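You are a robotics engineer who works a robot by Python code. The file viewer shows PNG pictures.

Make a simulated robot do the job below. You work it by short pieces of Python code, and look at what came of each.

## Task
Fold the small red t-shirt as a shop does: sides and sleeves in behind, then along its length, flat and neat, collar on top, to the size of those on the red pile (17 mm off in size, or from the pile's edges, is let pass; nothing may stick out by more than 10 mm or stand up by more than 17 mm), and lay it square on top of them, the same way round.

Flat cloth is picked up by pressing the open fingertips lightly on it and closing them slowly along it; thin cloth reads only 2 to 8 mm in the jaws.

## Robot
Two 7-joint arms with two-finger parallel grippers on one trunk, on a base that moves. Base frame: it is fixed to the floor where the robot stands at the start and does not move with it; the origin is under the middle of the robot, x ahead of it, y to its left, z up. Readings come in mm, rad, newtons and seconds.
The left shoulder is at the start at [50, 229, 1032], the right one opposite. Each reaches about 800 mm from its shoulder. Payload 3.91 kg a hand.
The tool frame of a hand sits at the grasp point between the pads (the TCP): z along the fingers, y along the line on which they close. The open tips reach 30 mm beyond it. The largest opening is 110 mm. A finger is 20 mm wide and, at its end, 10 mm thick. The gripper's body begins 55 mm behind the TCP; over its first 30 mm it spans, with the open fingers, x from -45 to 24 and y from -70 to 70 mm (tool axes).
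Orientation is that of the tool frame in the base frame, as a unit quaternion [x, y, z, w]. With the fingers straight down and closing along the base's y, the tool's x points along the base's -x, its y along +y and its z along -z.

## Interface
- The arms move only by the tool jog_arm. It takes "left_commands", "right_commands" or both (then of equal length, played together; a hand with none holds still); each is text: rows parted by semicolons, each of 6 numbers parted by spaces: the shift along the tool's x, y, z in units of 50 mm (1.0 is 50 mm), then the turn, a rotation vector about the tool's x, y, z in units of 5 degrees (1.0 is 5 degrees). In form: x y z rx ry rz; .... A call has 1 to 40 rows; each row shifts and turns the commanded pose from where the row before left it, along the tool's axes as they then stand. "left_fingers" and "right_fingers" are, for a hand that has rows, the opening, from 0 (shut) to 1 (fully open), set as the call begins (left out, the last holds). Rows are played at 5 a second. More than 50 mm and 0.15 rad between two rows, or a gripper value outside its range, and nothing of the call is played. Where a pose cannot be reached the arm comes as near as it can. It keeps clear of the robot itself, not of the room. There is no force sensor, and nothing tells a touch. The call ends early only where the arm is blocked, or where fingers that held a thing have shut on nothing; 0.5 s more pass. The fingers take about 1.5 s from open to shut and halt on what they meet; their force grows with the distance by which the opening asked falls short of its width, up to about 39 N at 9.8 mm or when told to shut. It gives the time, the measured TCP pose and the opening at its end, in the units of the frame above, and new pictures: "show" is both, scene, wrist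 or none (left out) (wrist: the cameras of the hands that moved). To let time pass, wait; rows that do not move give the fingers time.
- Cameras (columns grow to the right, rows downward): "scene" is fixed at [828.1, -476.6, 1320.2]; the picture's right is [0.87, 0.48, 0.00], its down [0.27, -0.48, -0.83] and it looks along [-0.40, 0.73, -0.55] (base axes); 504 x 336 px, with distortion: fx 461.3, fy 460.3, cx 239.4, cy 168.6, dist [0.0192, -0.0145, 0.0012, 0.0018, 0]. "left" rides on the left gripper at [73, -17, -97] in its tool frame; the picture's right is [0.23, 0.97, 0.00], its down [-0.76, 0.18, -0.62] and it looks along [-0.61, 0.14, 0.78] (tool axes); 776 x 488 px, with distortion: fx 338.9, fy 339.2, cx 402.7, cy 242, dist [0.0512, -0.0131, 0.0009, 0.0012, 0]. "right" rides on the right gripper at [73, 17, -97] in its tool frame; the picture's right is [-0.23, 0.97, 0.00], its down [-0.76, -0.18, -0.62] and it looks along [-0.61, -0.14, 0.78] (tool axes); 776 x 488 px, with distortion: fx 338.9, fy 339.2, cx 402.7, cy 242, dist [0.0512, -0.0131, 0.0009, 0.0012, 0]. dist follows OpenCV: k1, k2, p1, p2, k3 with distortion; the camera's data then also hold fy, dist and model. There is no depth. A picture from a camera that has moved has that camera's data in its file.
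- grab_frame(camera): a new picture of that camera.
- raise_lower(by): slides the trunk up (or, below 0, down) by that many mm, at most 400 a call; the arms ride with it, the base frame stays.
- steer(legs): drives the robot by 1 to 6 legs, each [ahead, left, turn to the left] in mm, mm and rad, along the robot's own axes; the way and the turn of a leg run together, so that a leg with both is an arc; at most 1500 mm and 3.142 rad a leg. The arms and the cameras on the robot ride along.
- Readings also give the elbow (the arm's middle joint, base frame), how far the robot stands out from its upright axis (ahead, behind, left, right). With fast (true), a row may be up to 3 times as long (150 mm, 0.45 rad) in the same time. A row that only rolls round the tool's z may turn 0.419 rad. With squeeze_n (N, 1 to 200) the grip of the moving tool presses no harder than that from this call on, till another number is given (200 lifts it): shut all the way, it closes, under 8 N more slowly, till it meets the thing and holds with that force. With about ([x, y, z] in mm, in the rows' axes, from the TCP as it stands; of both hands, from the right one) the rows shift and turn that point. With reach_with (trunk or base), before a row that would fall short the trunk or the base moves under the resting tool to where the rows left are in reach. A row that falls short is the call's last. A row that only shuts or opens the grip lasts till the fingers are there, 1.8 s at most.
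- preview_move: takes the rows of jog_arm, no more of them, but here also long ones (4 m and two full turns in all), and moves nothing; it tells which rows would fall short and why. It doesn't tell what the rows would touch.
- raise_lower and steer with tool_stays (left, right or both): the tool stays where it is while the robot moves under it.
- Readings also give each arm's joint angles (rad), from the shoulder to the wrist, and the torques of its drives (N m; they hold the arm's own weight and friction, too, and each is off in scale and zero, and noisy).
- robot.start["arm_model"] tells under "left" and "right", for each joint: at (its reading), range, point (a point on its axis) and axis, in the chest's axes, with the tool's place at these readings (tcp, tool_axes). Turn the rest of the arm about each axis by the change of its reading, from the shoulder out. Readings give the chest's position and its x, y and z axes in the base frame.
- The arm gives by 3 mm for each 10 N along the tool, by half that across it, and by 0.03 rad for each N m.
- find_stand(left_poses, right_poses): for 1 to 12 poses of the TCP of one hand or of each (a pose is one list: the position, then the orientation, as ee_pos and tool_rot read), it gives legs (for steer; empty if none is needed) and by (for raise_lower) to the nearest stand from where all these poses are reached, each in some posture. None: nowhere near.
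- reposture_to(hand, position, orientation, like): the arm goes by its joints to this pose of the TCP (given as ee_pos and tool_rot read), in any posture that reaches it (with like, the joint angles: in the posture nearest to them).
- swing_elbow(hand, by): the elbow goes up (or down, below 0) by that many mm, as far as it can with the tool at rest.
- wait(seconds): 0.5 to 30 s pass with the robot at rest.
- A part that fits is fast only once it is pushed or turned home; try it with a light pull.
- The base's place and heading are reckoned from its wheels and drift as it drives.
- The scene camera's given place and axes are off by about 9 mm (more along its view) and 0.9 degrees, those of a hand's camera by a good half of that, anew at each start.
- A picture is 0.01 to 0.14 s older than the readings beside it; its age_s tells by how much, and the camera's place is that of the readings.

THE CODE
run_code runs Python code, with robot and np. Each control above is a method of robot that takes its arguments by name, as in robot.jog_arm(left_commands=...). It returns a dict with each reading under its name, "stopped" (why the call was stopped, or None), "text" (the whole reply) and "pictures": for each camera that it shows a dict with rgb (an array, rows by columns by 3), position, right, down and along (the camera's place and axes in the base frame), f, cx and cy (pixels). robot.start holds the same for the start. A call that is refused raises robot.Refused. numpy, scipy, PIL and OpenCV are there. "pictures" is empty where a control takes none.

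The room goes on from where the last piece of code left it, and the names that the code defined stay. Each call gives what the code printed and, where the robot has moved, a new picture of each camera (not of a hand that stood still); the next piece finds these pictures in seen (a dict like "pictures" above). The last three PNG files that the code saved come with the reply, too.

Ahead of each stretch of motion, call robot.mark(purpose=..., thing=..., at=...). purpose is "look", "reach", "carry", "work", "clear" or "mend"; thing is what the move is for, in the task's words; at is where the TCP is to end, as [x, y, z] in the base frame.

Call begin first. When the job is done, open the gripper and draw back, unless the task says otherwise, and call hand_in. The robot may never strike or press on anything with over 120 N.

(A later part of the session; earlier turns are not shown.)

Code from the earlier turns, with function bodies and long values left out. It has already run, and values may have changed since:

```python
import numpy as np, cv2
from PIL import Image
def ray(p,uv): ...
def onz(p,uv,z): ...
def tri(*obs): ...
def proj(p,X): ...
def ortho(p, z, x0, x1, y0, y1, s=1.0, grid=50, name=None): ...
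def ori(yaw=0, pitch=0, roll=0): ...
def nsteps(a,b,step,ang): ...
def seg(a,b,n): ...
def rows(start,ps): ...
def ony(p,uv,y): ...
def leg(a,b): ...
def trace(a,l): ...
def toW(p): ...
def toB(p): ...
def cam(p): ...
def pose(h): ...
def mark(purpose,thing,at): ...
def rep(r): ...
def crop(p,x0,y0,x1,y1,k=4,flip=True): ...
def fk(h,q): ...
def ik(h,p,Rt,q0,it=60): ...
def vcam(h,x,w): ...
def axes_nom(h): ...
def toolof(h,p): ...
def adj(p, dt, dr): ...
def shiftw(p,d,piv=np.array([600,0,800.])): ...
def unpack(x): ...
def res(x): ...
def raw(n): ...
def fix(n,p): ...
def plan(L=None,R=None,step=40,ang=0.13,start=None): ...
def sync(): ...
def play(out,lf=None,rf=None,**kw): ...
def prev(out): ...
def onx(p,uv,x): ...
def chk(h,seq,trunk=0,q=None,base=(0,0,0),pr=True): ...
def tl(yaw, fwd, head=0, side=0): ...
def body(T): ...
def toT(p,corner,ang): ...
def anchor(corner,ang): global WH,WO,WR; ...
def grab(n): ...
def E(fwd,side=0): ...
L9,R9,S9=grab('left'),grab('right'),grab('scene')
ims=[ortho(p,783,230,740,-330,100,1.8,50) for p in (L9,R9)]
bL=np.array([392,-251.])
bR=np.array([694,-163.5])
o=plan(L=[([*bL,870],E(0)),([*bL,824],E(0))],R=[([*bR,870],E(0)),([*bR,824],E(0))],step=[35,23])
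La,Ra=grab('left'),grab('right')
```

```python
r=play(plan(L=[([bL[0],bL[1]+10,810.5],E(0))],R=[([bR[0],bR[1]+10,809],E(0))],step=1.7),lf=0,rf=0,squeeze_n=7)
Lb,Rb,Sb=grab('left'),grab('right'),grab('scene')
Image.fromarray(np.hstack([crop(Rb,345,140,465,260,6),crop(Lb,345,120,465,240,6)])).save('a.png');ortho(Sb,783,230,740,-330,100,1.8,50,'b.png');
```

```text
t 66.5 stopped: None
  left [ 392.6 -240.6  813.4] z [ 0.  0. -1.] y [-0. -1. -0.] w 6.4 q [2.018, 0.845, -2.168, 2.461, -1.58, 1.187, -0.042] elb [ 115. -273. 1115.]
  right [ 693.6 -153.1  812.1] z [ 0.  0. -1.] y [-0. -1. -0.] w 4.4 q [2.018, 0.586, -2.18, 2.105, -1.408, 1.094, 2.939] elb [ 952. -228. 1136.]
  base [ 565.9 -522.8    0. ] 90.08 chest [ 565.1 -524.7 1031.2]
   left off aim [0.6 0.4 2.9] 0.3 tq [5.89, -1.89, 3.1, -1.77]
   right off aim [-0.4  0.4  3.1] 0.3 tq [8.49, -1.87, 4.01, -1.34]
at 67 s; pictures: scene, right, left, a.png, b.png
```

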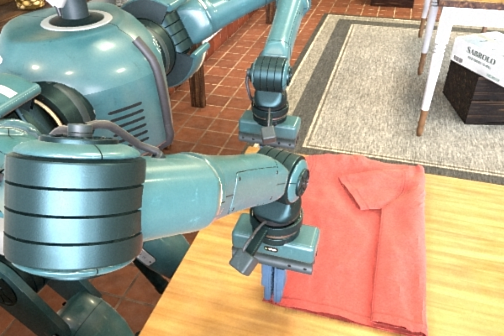

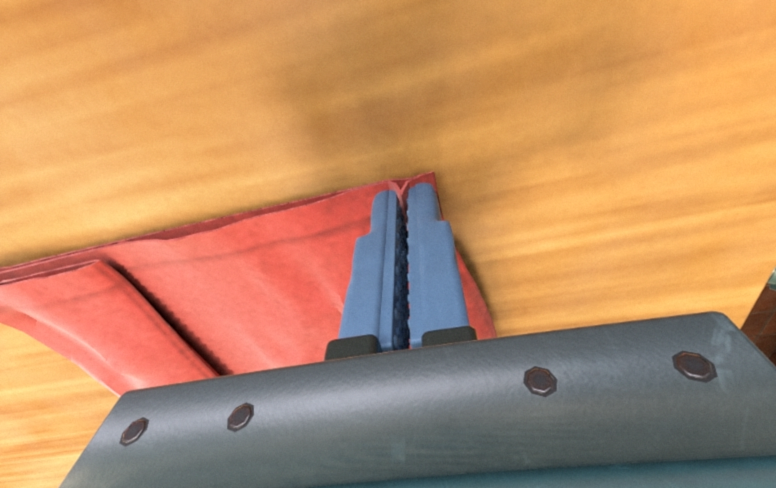

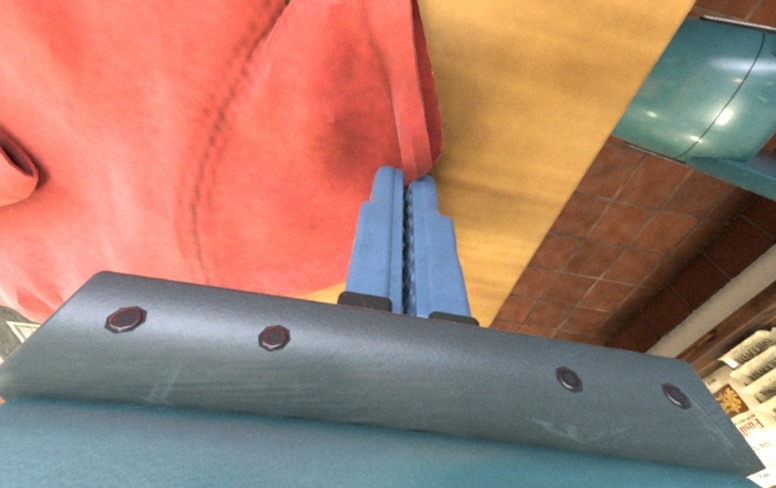

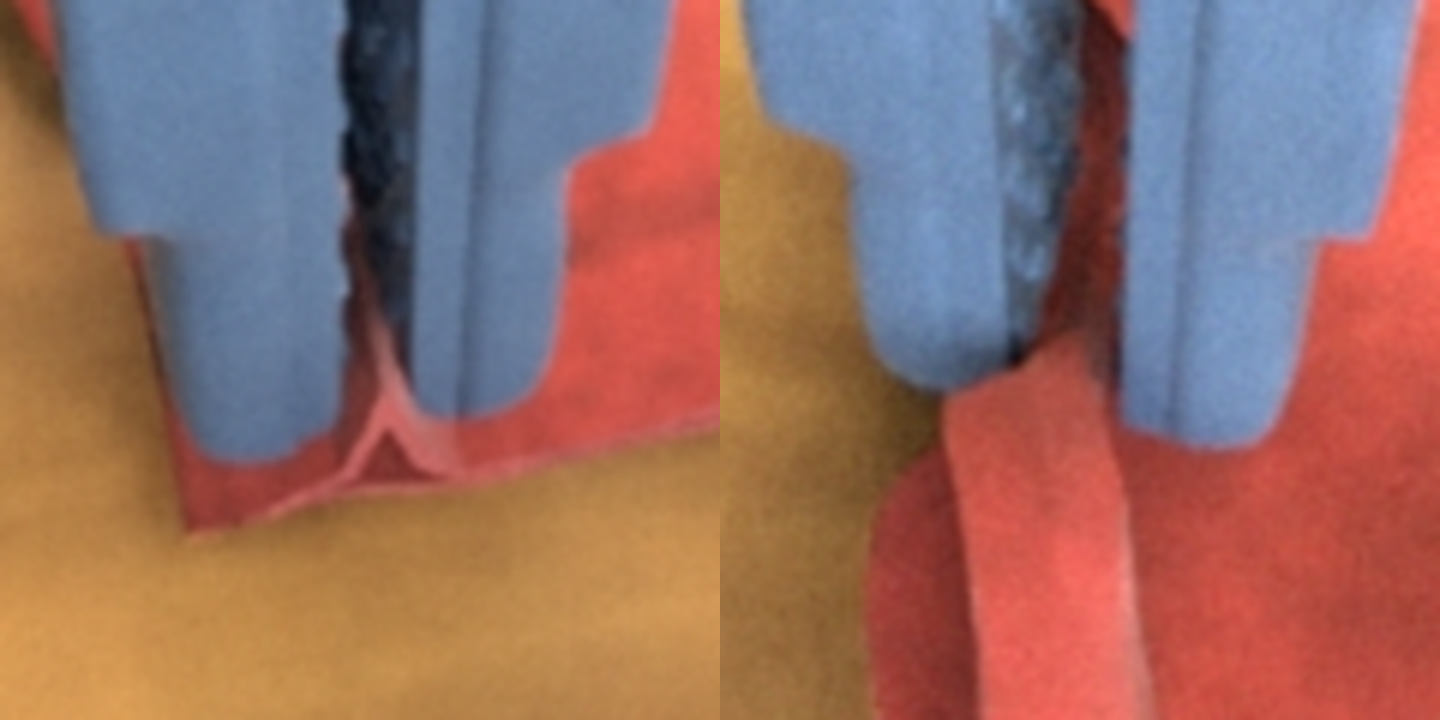

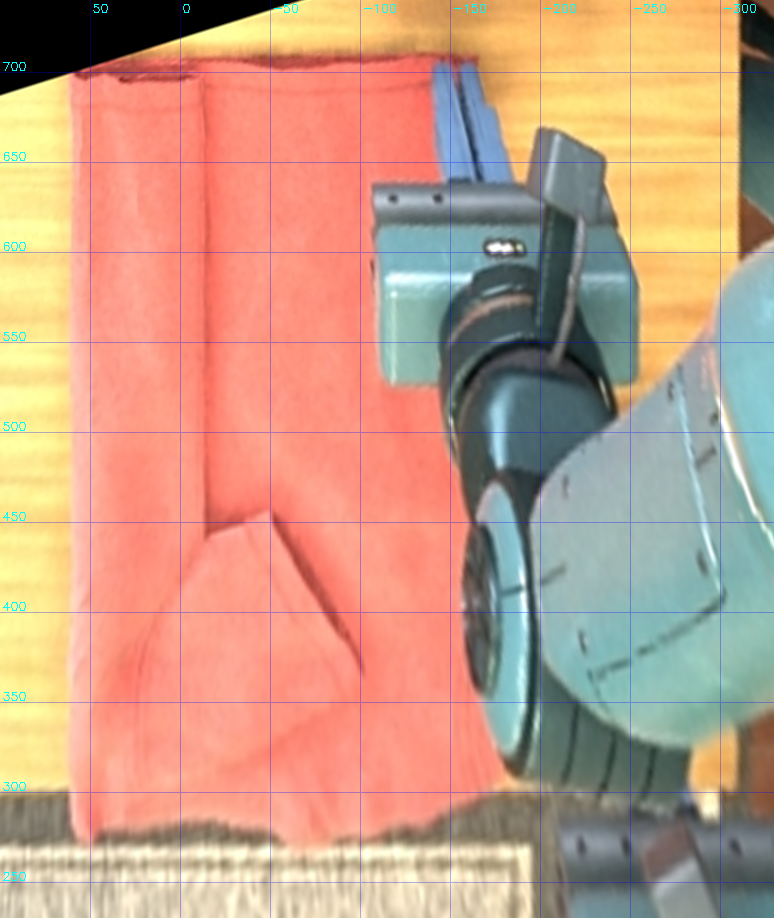

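```python
def tip(x,y,z,w): return (np.array([x,y,z],float)-30*w.apply([0,0,1]),w)
def arc(x,y0,y1,z0,z1,hh,t0,t1,ts):
    return [tip(x,y0+(y1-y0)*(1-np.cos(np.pi*t))/2,z0+(z1-z0)*t+hh*np.sin(np.pi*t),E(t0+(t1-t0)*t)) for t in ts]
ts=np.linspace(0,1,25)[1:]
AL=arc(392,-241,8,783,798,100,0,-18,ts);AR=arc(694,-153.5,-80,782,794,30,0,-35,ts)
mark('work','small red t-shirt',AL[-1][0])
r=play({'left':AL[:14],'right':AR[:14]},squeeze_n=12)
Lc,Rc,Sc=grab('left'),grab('right'),grab('scene')
Image.fromarray(crop(Sc,200,100,460,336,4,False)).save('b.png')
```

```text
t 70.1 stopped: None
  left [392.4 -77.7 917.4] z [-0.   -0.18 -0.98] y [ 0.   -0.98  0.18] w 2.3 q [2.04, 0.637, -1.986, 1.667, -1.066, 1.531, -0.66] elb [ 166. -239. 1142.]
  right [694.4 -96.8 847. ] z [-0.   -0.35 -0.94] y [-0.   -0.94  0.35] w 2.5 q [1.909, 0.485, -2.07, 1.599, -0.967, 1.445, 2.492] elb [ 923. -204. 1116.]
  base [ 565.9 -522.8    0. ] 90.08 chest [ 565.4 -524.  1031.8]
   left off aim [ 0.4  1.1 -0.4] 0.3 tq [10.27, -1.2, 5.23, -2.79]
   right off aim [ 0.4 -0.   0.9] 0.3 tq [13.39, -0.59, 5.19, -1.97]
at 71 s; pictures: scene, right, left, b.png
```

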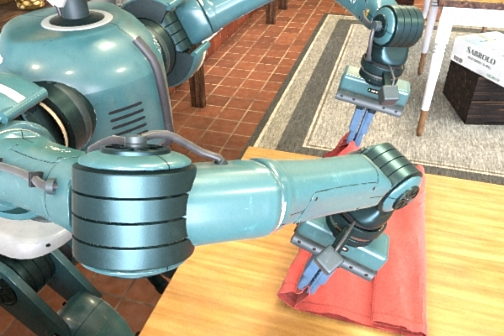

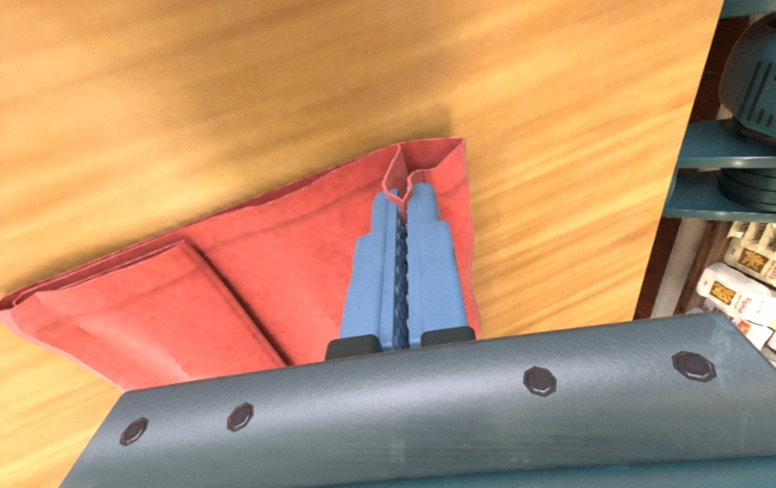

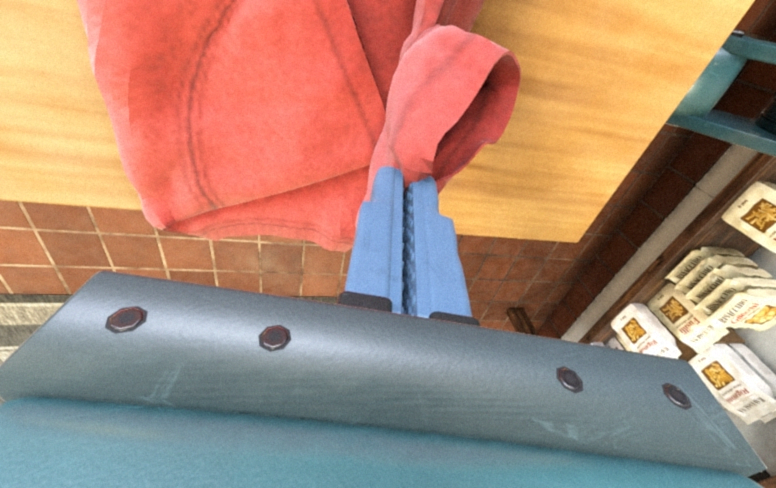

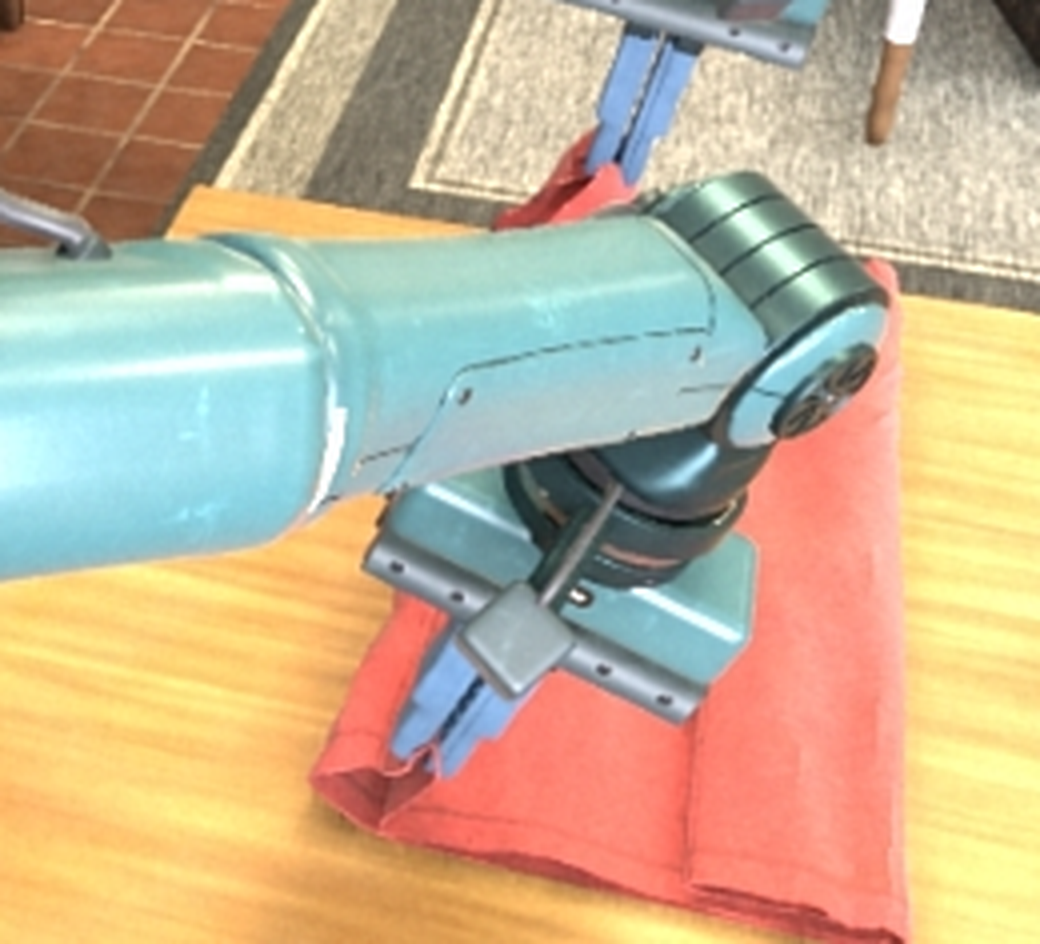

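```python
print(tri((Rc,(465,139)),(Sc,(277.5,294))),tri((Rc,(400,145)),(Sc,(294,308))))
AL2=AL[14:22];AR2=arc(694,-153.5,-72,782,796,30,0,-35,ts)[14:22]
r=play({'left':AL2,'right':AR2})
Lc,Rc,Sc=grab('left'),grab('right'),grab('scene')
Image.fromarray(np.hstack([ortho(Lc,785,230,500,-200,100,2.5,50),ortho(Rc,785,480,750,-200,100,2.5,50)])).save('a.png')
Image.fromarray(crop(Sc,200,100,460,336,4,False)).save('b.png')
```

```text
(array([ 704.3, -144. ,  800. ]), [0.6, 0.6]) (array([ 703.2, -119.2,  777.1]), [0.7, 0.7])
t 72.8 stopped: None
  left [391.8  13.  851.8] z [-0.   -0.29 -0.96] y [ 0.   -0.96  0.29] w 2.3 q [1.782, 0.386, -1.99, 1.077, -1.068, 1.614, -0.963] elb [ 237. -185. 1086.]
  right [694.4 -56.7 828.8] z [ 0.   -0.53 -0.85] y [ 0.   -0.85  0.53] w 2.5 q [1.754, 0.325, -2.059, 1.176, -0.857, 1.677, 2.279] elb [ 876. -178. 1077.]
  base [ 565.9 -522.8    0. ] 90.08 chest [ 565.4 -524.  1031.9]
   left off aim [-0.2  0.7  0.4] 0.2 tq [12.71, -0.03, 4.61, -2.8]
   right off aim [0.4 0.8 0.8] 0.3 tq [14.99, 0.31, 4.82, -1.94]
at 73 s; pictures: scene, right, left, a.png, b.png
```

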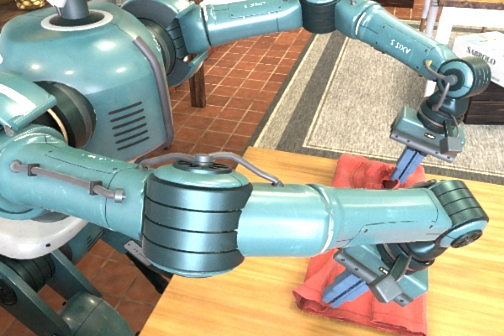

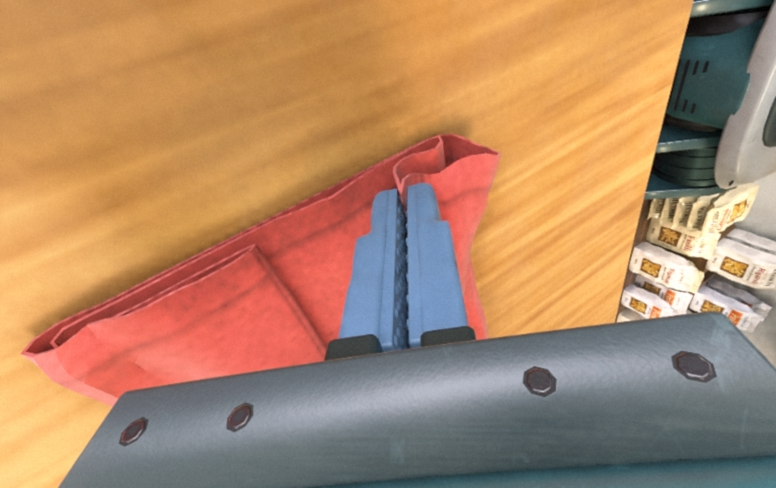

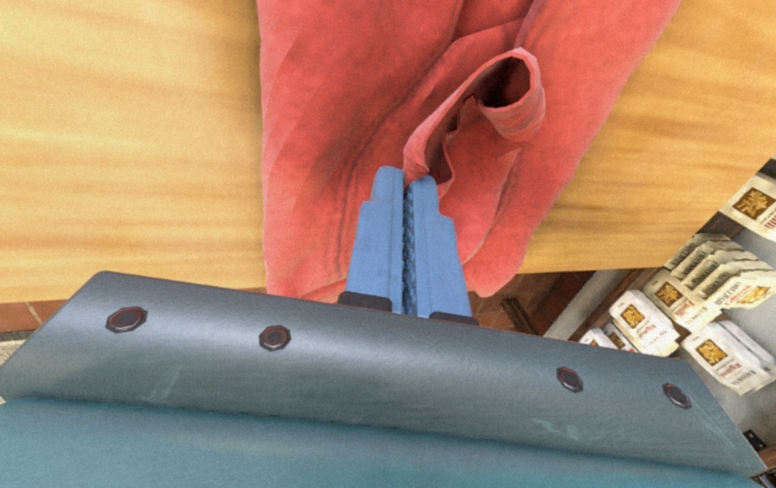

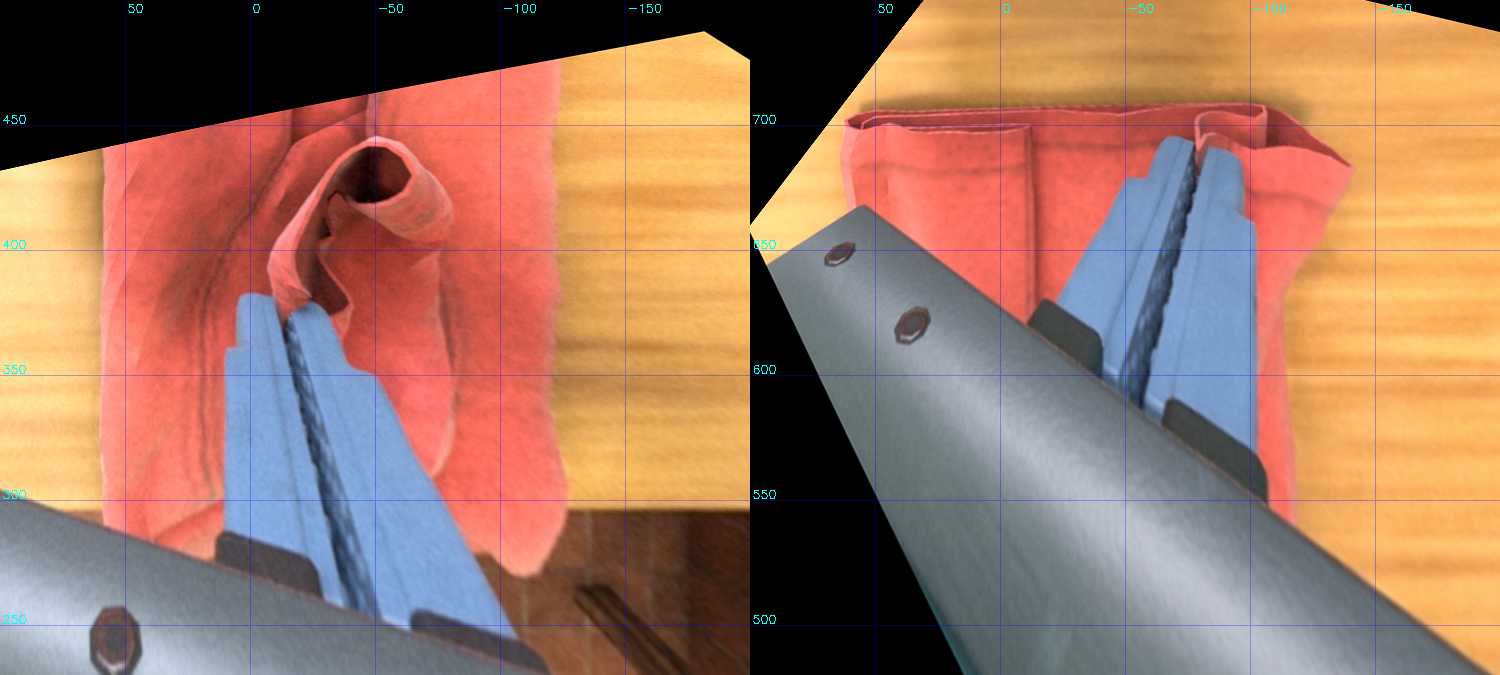

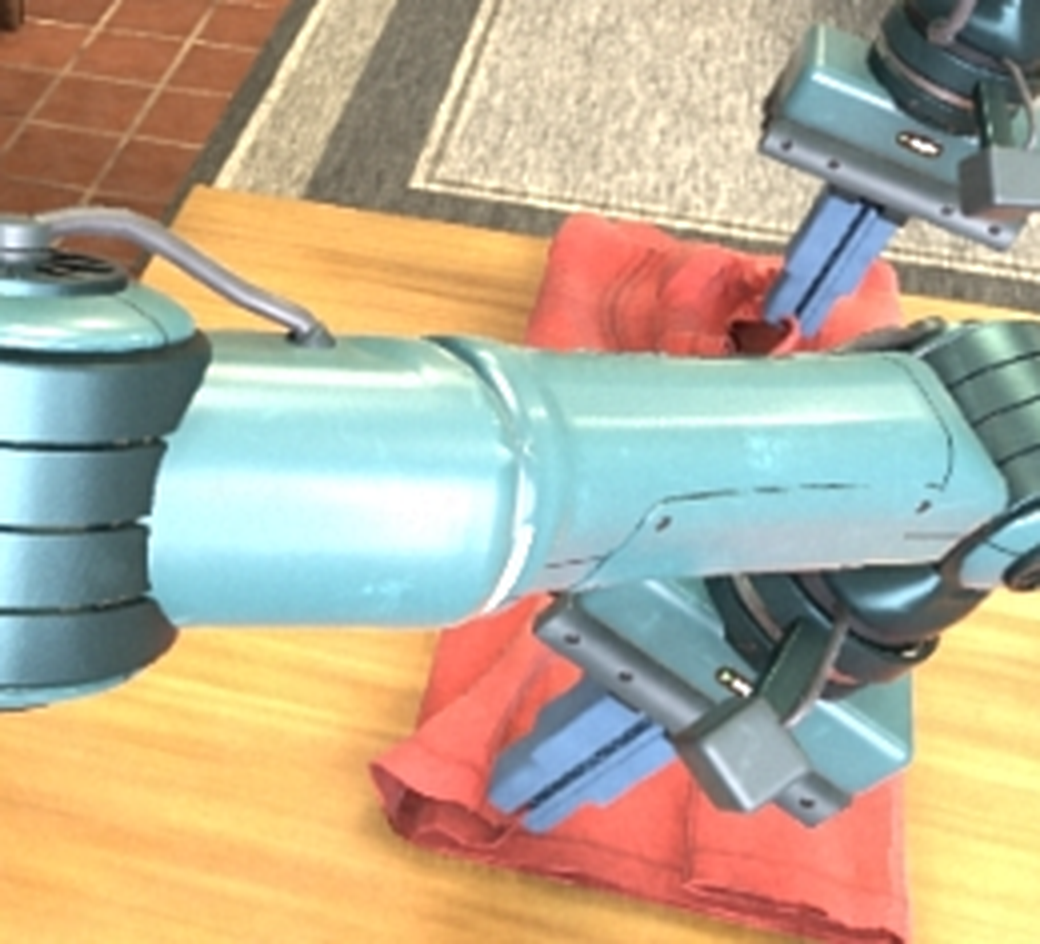

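```python
r=play(plan(L=[tip(392,14,801,E(-20))],R=[tip(694,-74,795,E(-35))],step=8))
mark('clear','small red t-shirt',[392,20,900])
o=plan(L=[tip(392,20,801,E(-20)),tip(392,30,804,E(-19)),tip(392,42,830,E(-10)),([400,0,930],E(0))],
       R=[tip(694,-68,797,E(-35)),tip(694,-56,800,E(-35)),tip(694,-40,826,E(-25)),([694,-70,930],E(0))],step=[3,5,14,35])
r=play(o,lf=0.2,rf=0.2)
Ld,Rd,Sd=grab('left'),grab('right'),grab('scene')
Image.fromarray(np.hstack([ortho(Ld,786,230,500,-200,100,2.5,50),ortho(Rd,786,480,750,-200,100,2.5,50)])).save('a.png')
Image.fromarray(crop(Sd,200,100,460,336,4,False)).save('b.png')
```

```text
t 74.2 stopped: None
  left [392.1  24.5 829.7] z [ 0.01 -0.34 -0.94] y [ 0.   -0.94  0.34] w 2.3 q [1.705, 0.311, -1.99, 0.902, -1.054, 1.662, -1.051] elb [ 259. -175. 1064.]
  right [693.9 -56.5 820.1] z [ 0.01 -0.57 -0.82] y [-0.   -0.82  0.57] w 2.5 q [1.719, 0.3, -2.063, 1.119, -0.843, 1.712, 2.257] elb [ 869. -174. 1067.]
  base [ 565.9 -522.8    0. ] 90.08 chest [ 565.3 -524.  1031.9]
   left off aim [0.1 0.3 0.5] 0.3 tq [12.81, -0.28, 4.27, -2.93]
   right off aim [-0.1  0.3  0.5] 0.3 tq [15.22, 0.37, 4.74, -1.77]
t 77.3 stopped: None
  left [400.3   1.3 930.4] z [-0.  0. -1.] y [ 0. -1. -0.] w 22.4 q [2.021, 0.517, -1.988, 1.428, -1.161, 1.463, -0.764] elb [ 198. -220. 1146.]
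  right [694.1 -69.4 930.1] z [ 0. -0. -1.] y [-0. -1.  0.] w 22.5 q [2.15, 0.536, -2.051, 1.733, -1.103, 1.356, 2.599] elb [ 937. -238. 1175.]
  base [ 566.  -522.8    0. ] 90.08 chest [ 565.2 -523.4 1032.4]
   left off aim [0.3 1.3 0.4] 0.2 tq [10.98, -1.2, 5.19, -3.31]
   right off aim [0.1 0.6 0.1] 0.3 tq [11.36, -1.86, 5.41, -3.45]
at 77 s; pictures: scene, right, left, a.png, b.png
```

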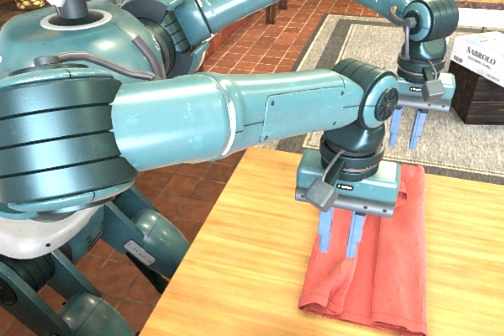

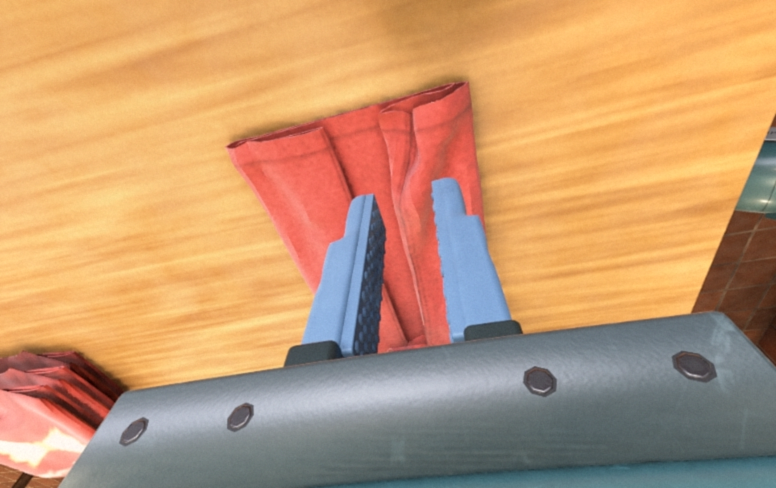

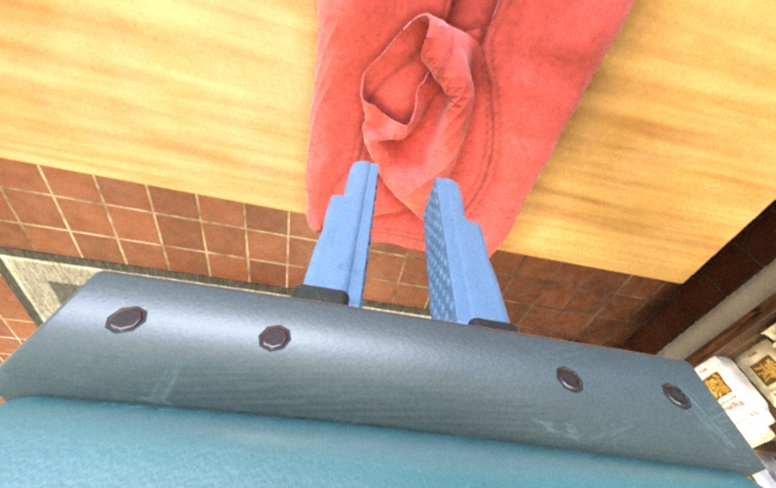

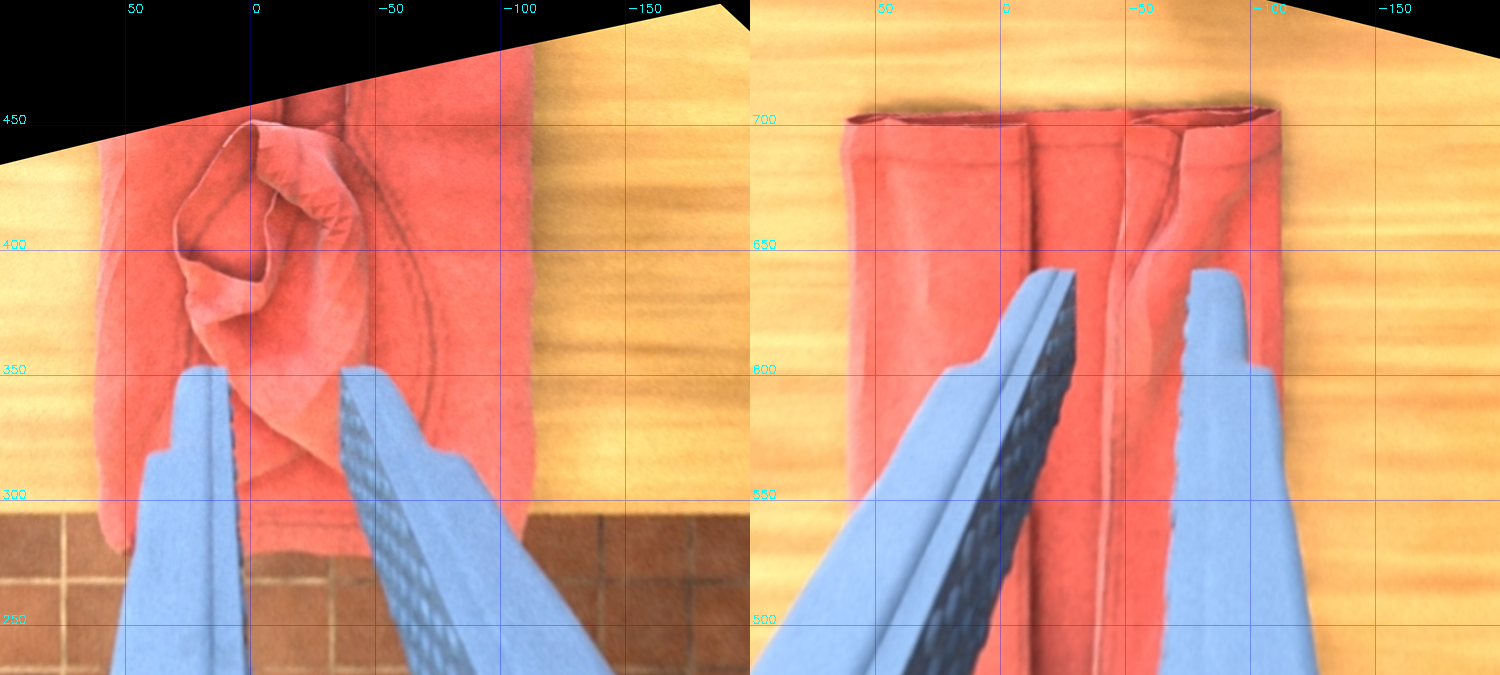

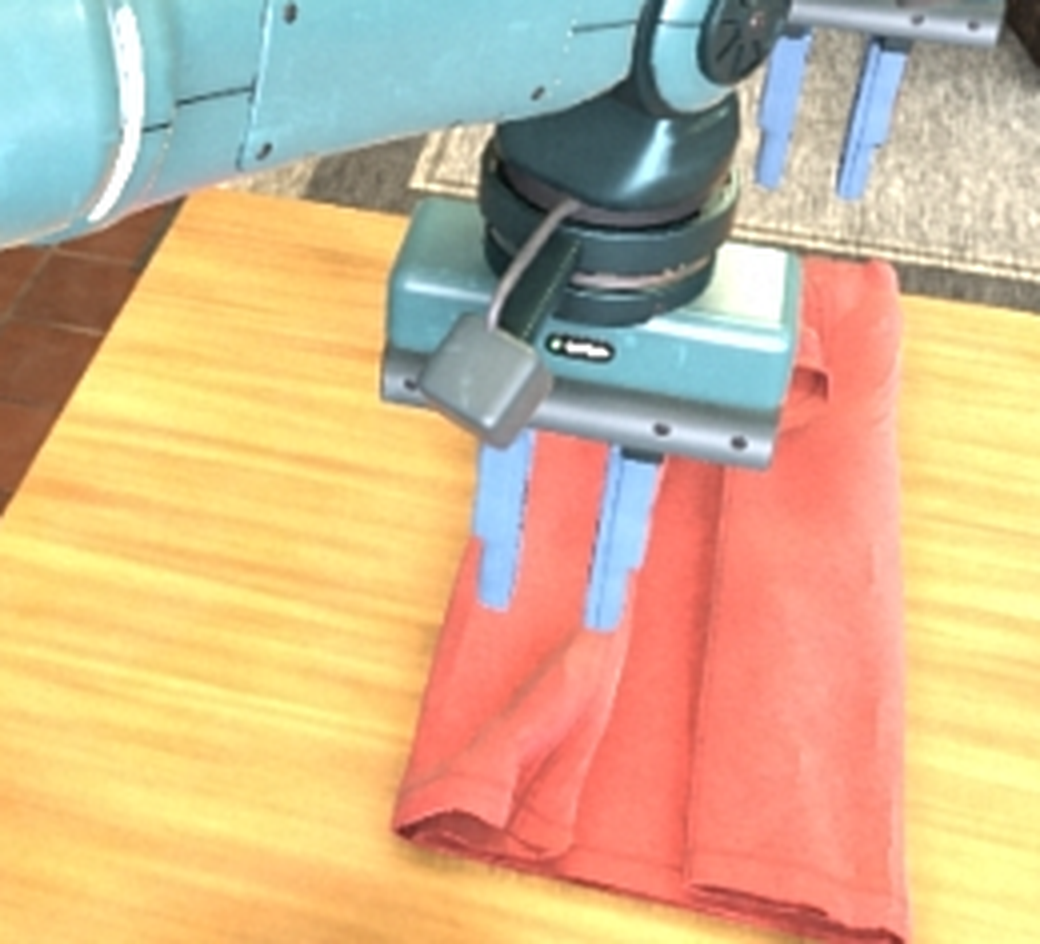

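```python
Image.fromarray(crop(Ld,290,0,600,270,5)).save('a.png');Image.fromarray(crop(Rd,330,60,510,220,7)).save('b.png')
print(tri((Ld,(422,14)),(Sd,(406.3,193.5))))
```

```text
(array([456.4,  12.9, 837.2]), [7.9, 7.9])
at 77 s; pictures: a.png, b.png
```

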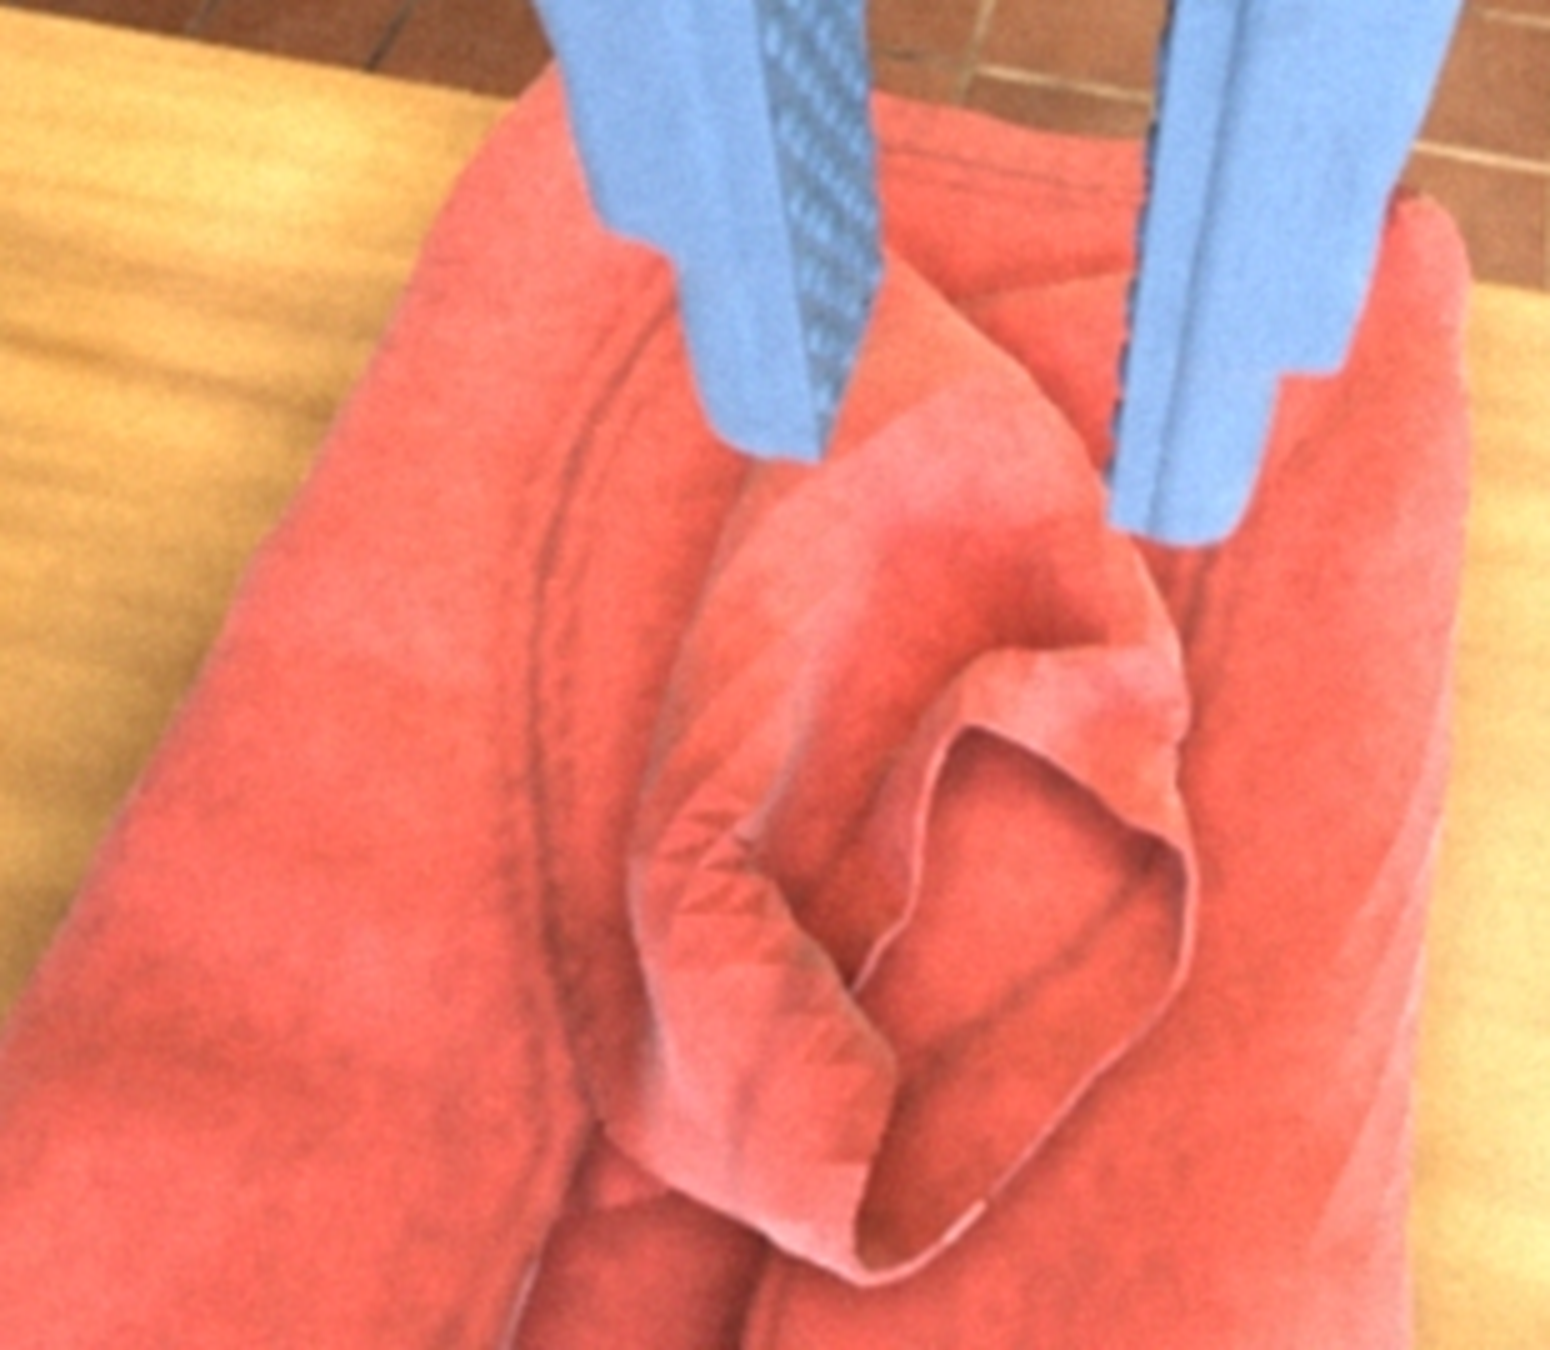

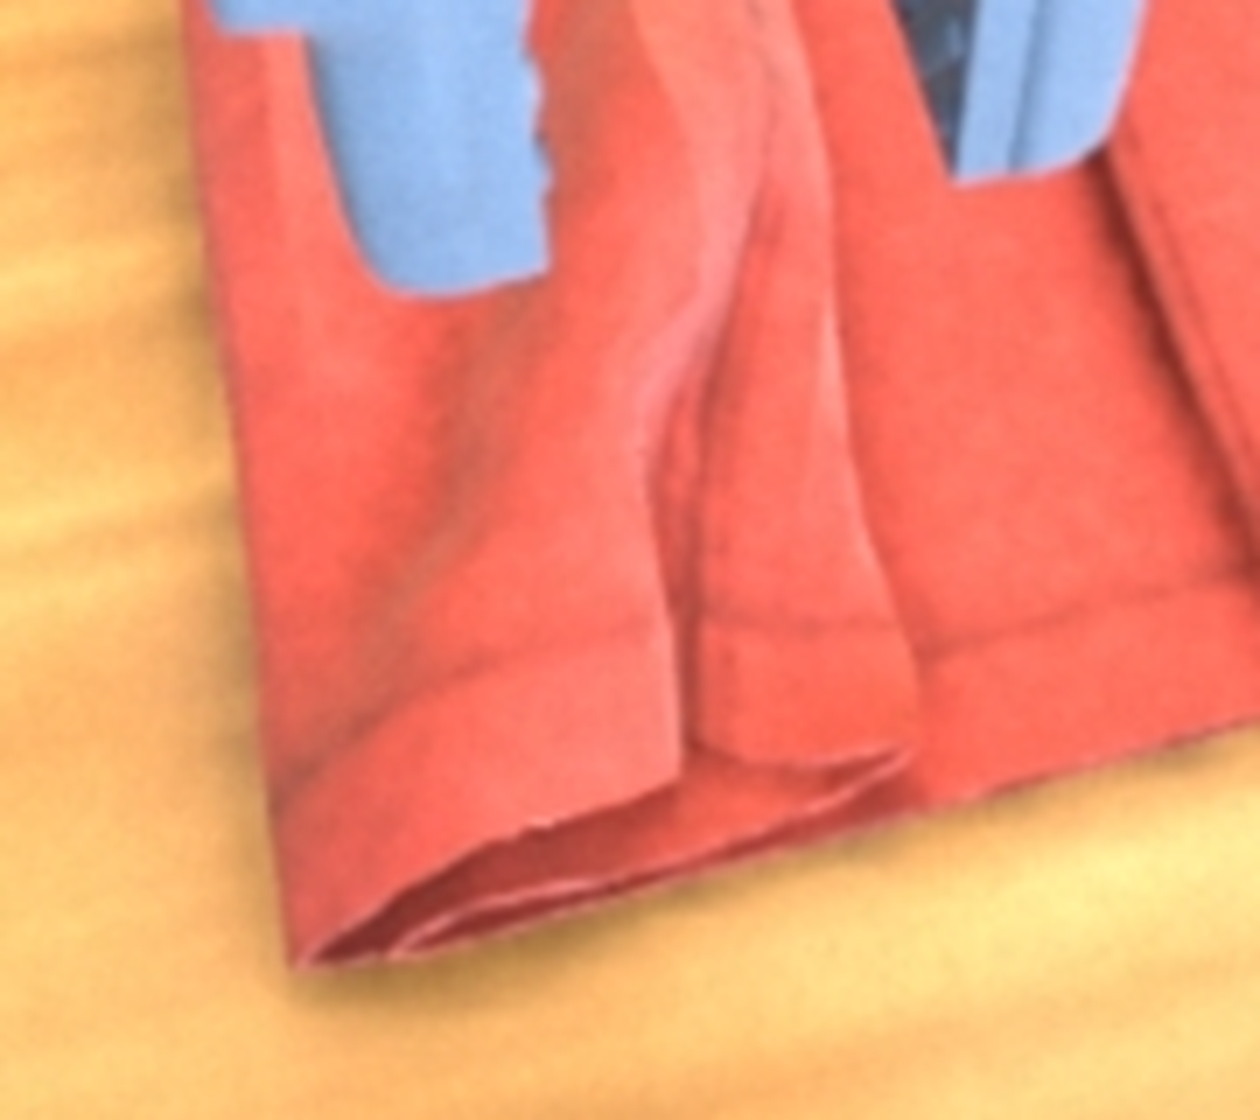

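```python
wS=ori(236)
Lw=[tip(368,-66,830,wS),tip(372,-60,796,wS),tip(400,-17,794,wS),tip(428,26,795,wS),tip(436,38,815,wS),([430,10,940],wS)]
Rw=[tip(684,-96,825,E(-10)),tip(684,-90,792,E(-10)),tip(684,-66,788.5,E(-10)),tip(684,-42,788.5,E(-10)),tip(684,-34,810,E(-10)),([735,-60,960],E(0))]
o=plan(L=Lw,R=Rw,step=[30,12,9,9,12,40],ang=0.14);print(len(o['left']));prev(o)
mark('mend','small red t-shirt',Lw[3][0])
r=play(o,lf=0.27,rf=0.12)
Le,Re,Se=grab('left'),grab('right'),grab('scene')
Image.fromarray(np.hstack([ortho(Le,788,230,500,-200,100,2.5,50),ortho(Re,786,480,750,-200,100,2.5,50)])).save('a.png')
Image.fromarray(crop(Se,200,100,460,336,4,False)).save('b.png')
```

```text
29
every row is in reach
t 83.5 stopped: None
  left [430.7  10.9 941.6] z [ 0.  0. -1.] y [ 0.83 -0.56  0.  ] w 29.2 q [2.037, 0.417, -2.0, 1.34, -1.103, 1.459, 0.215] elb [ 228. -211. 1155.]
  right [734.7 -59.9 960.1] z [ 0.  0. -1.] y [-0. -1. -0.] w 13.4 q [2.206, 0.621, -2.056, 1.693, -1.08, 1.443, 2.487] elb [ 961. -257. 1179.]
  base [ 565.9 -522.8    0. ] 90.08 chest [ 565.2 -523.8 1031.6]
   left off aim [0.7 0.9 1.6] 0.3 tq [11.1, -0.38, 4.56, -3.48]
   right off aim [-0.3  0.1  0.1] 0.2 tq [11.35, -2.38, 5.17, -3.14]
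at 83 s; pictures: scene, right, left, a.png, b.png
```

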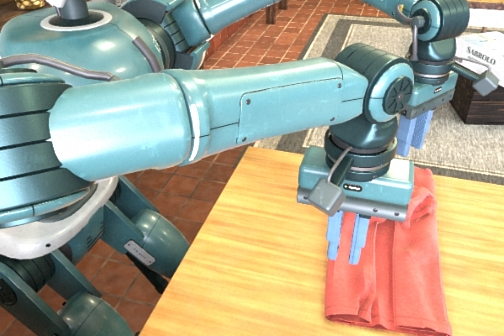

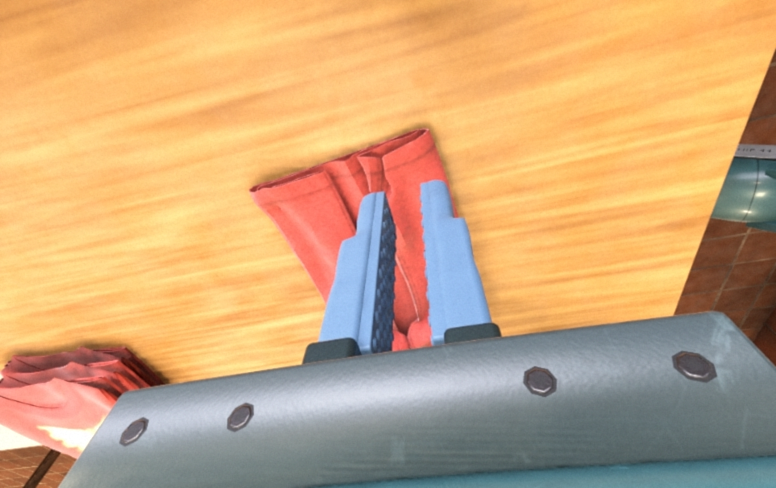

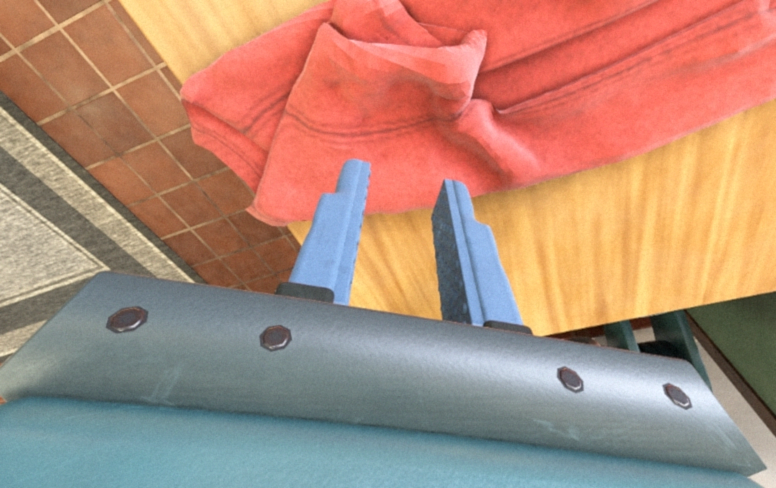

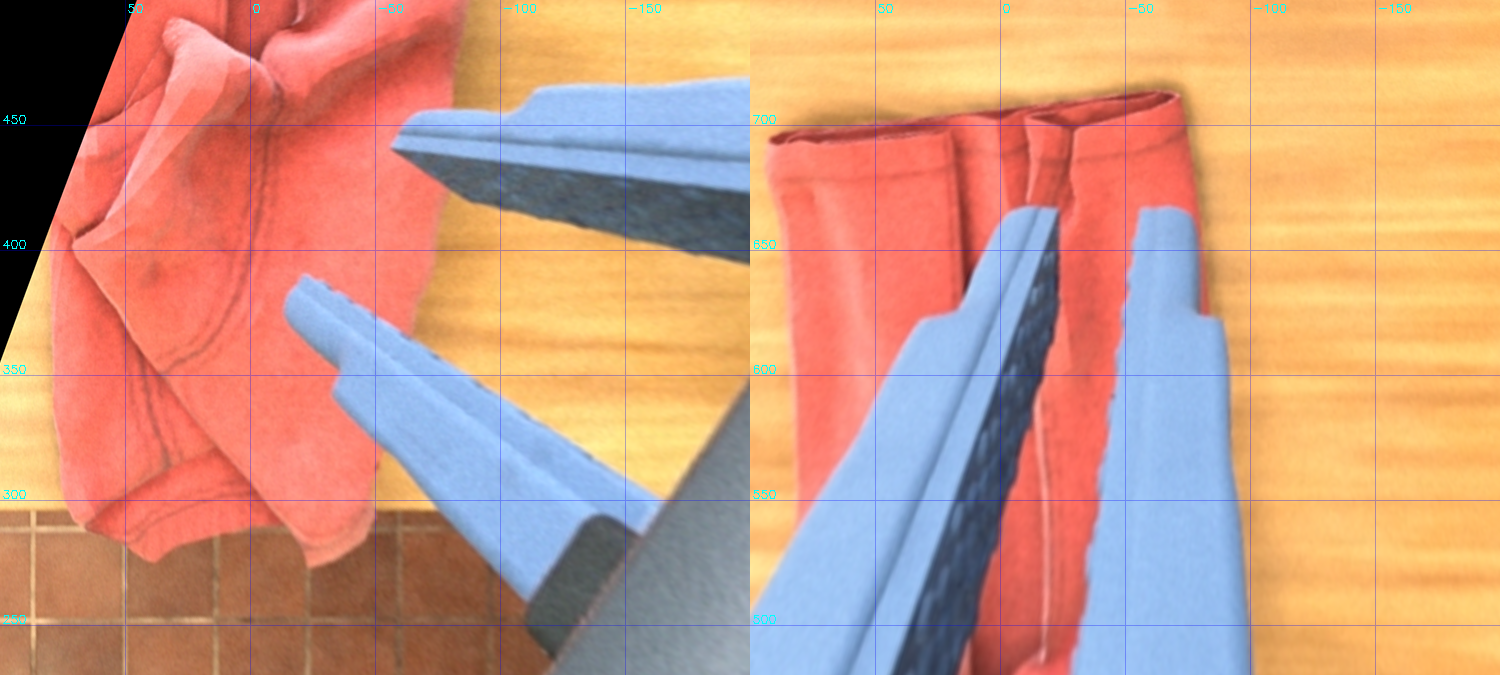

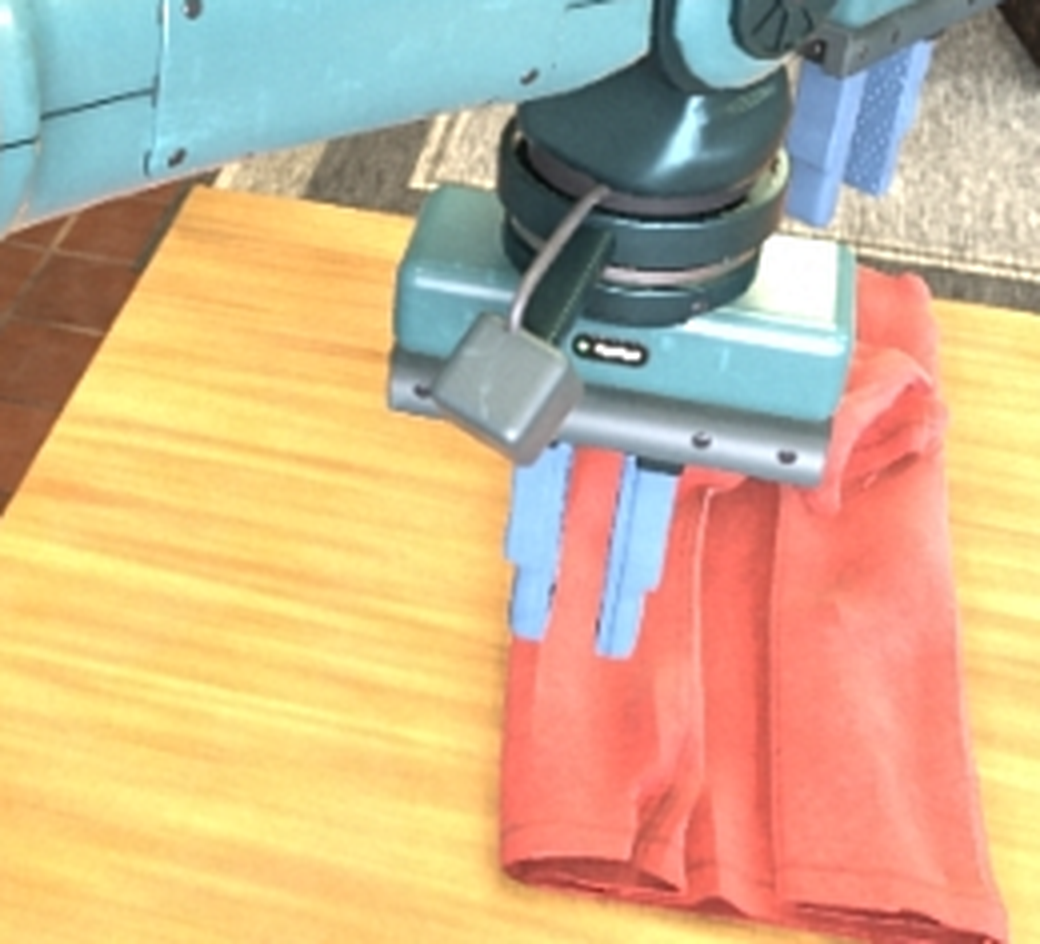

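```python
mark('mend','small red t-shirt',[480,0,1030])
r=play(plan(L=[([480,0,1030],E(0))],R=[([715,-190,1070],E(22))],ang=0.14),lf=0.7,rf=0.7)
Lf,Rf,Sf=grab('left'),grab('right'),grab('scene')
Image.fromarray(np.hstack([ortho(p,788,240,740,-140,140,2,50) for p in(Lf,Rf,Sf)])).save('a.png')
Image.fromarray(crop(Sf,270,130,480,336,5,False)).save('b.png');Image.fromarray(crop(Lf,240,0,560,250,4)).save('c.png')
```

```text
t 85.3 stopped: None
  left [ 481.4    1.  1031.6] z [-0.  0. -1.] y [ 0. -1. -0.] w 77.0 q [2.086, 0.278, -1.808, 1.162, -1.086, 1.693, -0.716] elb [ 270. -207. 1176.]
  right [ 715.4 -189.3 1070.2] z [ 0.    0.38 -0.93] y [-0.   -0.93 -0.38] w 76.7 q [2.628, 0.785, -1.866, 2.197, -1.079, 1.475, 2.889] elb [ 999. -354. 1231.]
  base [ 566.  -522.8    0. ] 90.08 chest [ 565.4 -523.8 1031.1]
   left off aim [1.4 1.  1.6] 0.2 tq [10.95, 0.38, 4.43, -2.87]
   right off aim [0.4 0.7 0.2] 0.3 tq [6.69, -3.15, 3.98, -4.81]
at 85 s; pictures: scene, right, left, a.png, b.png, c.png
```

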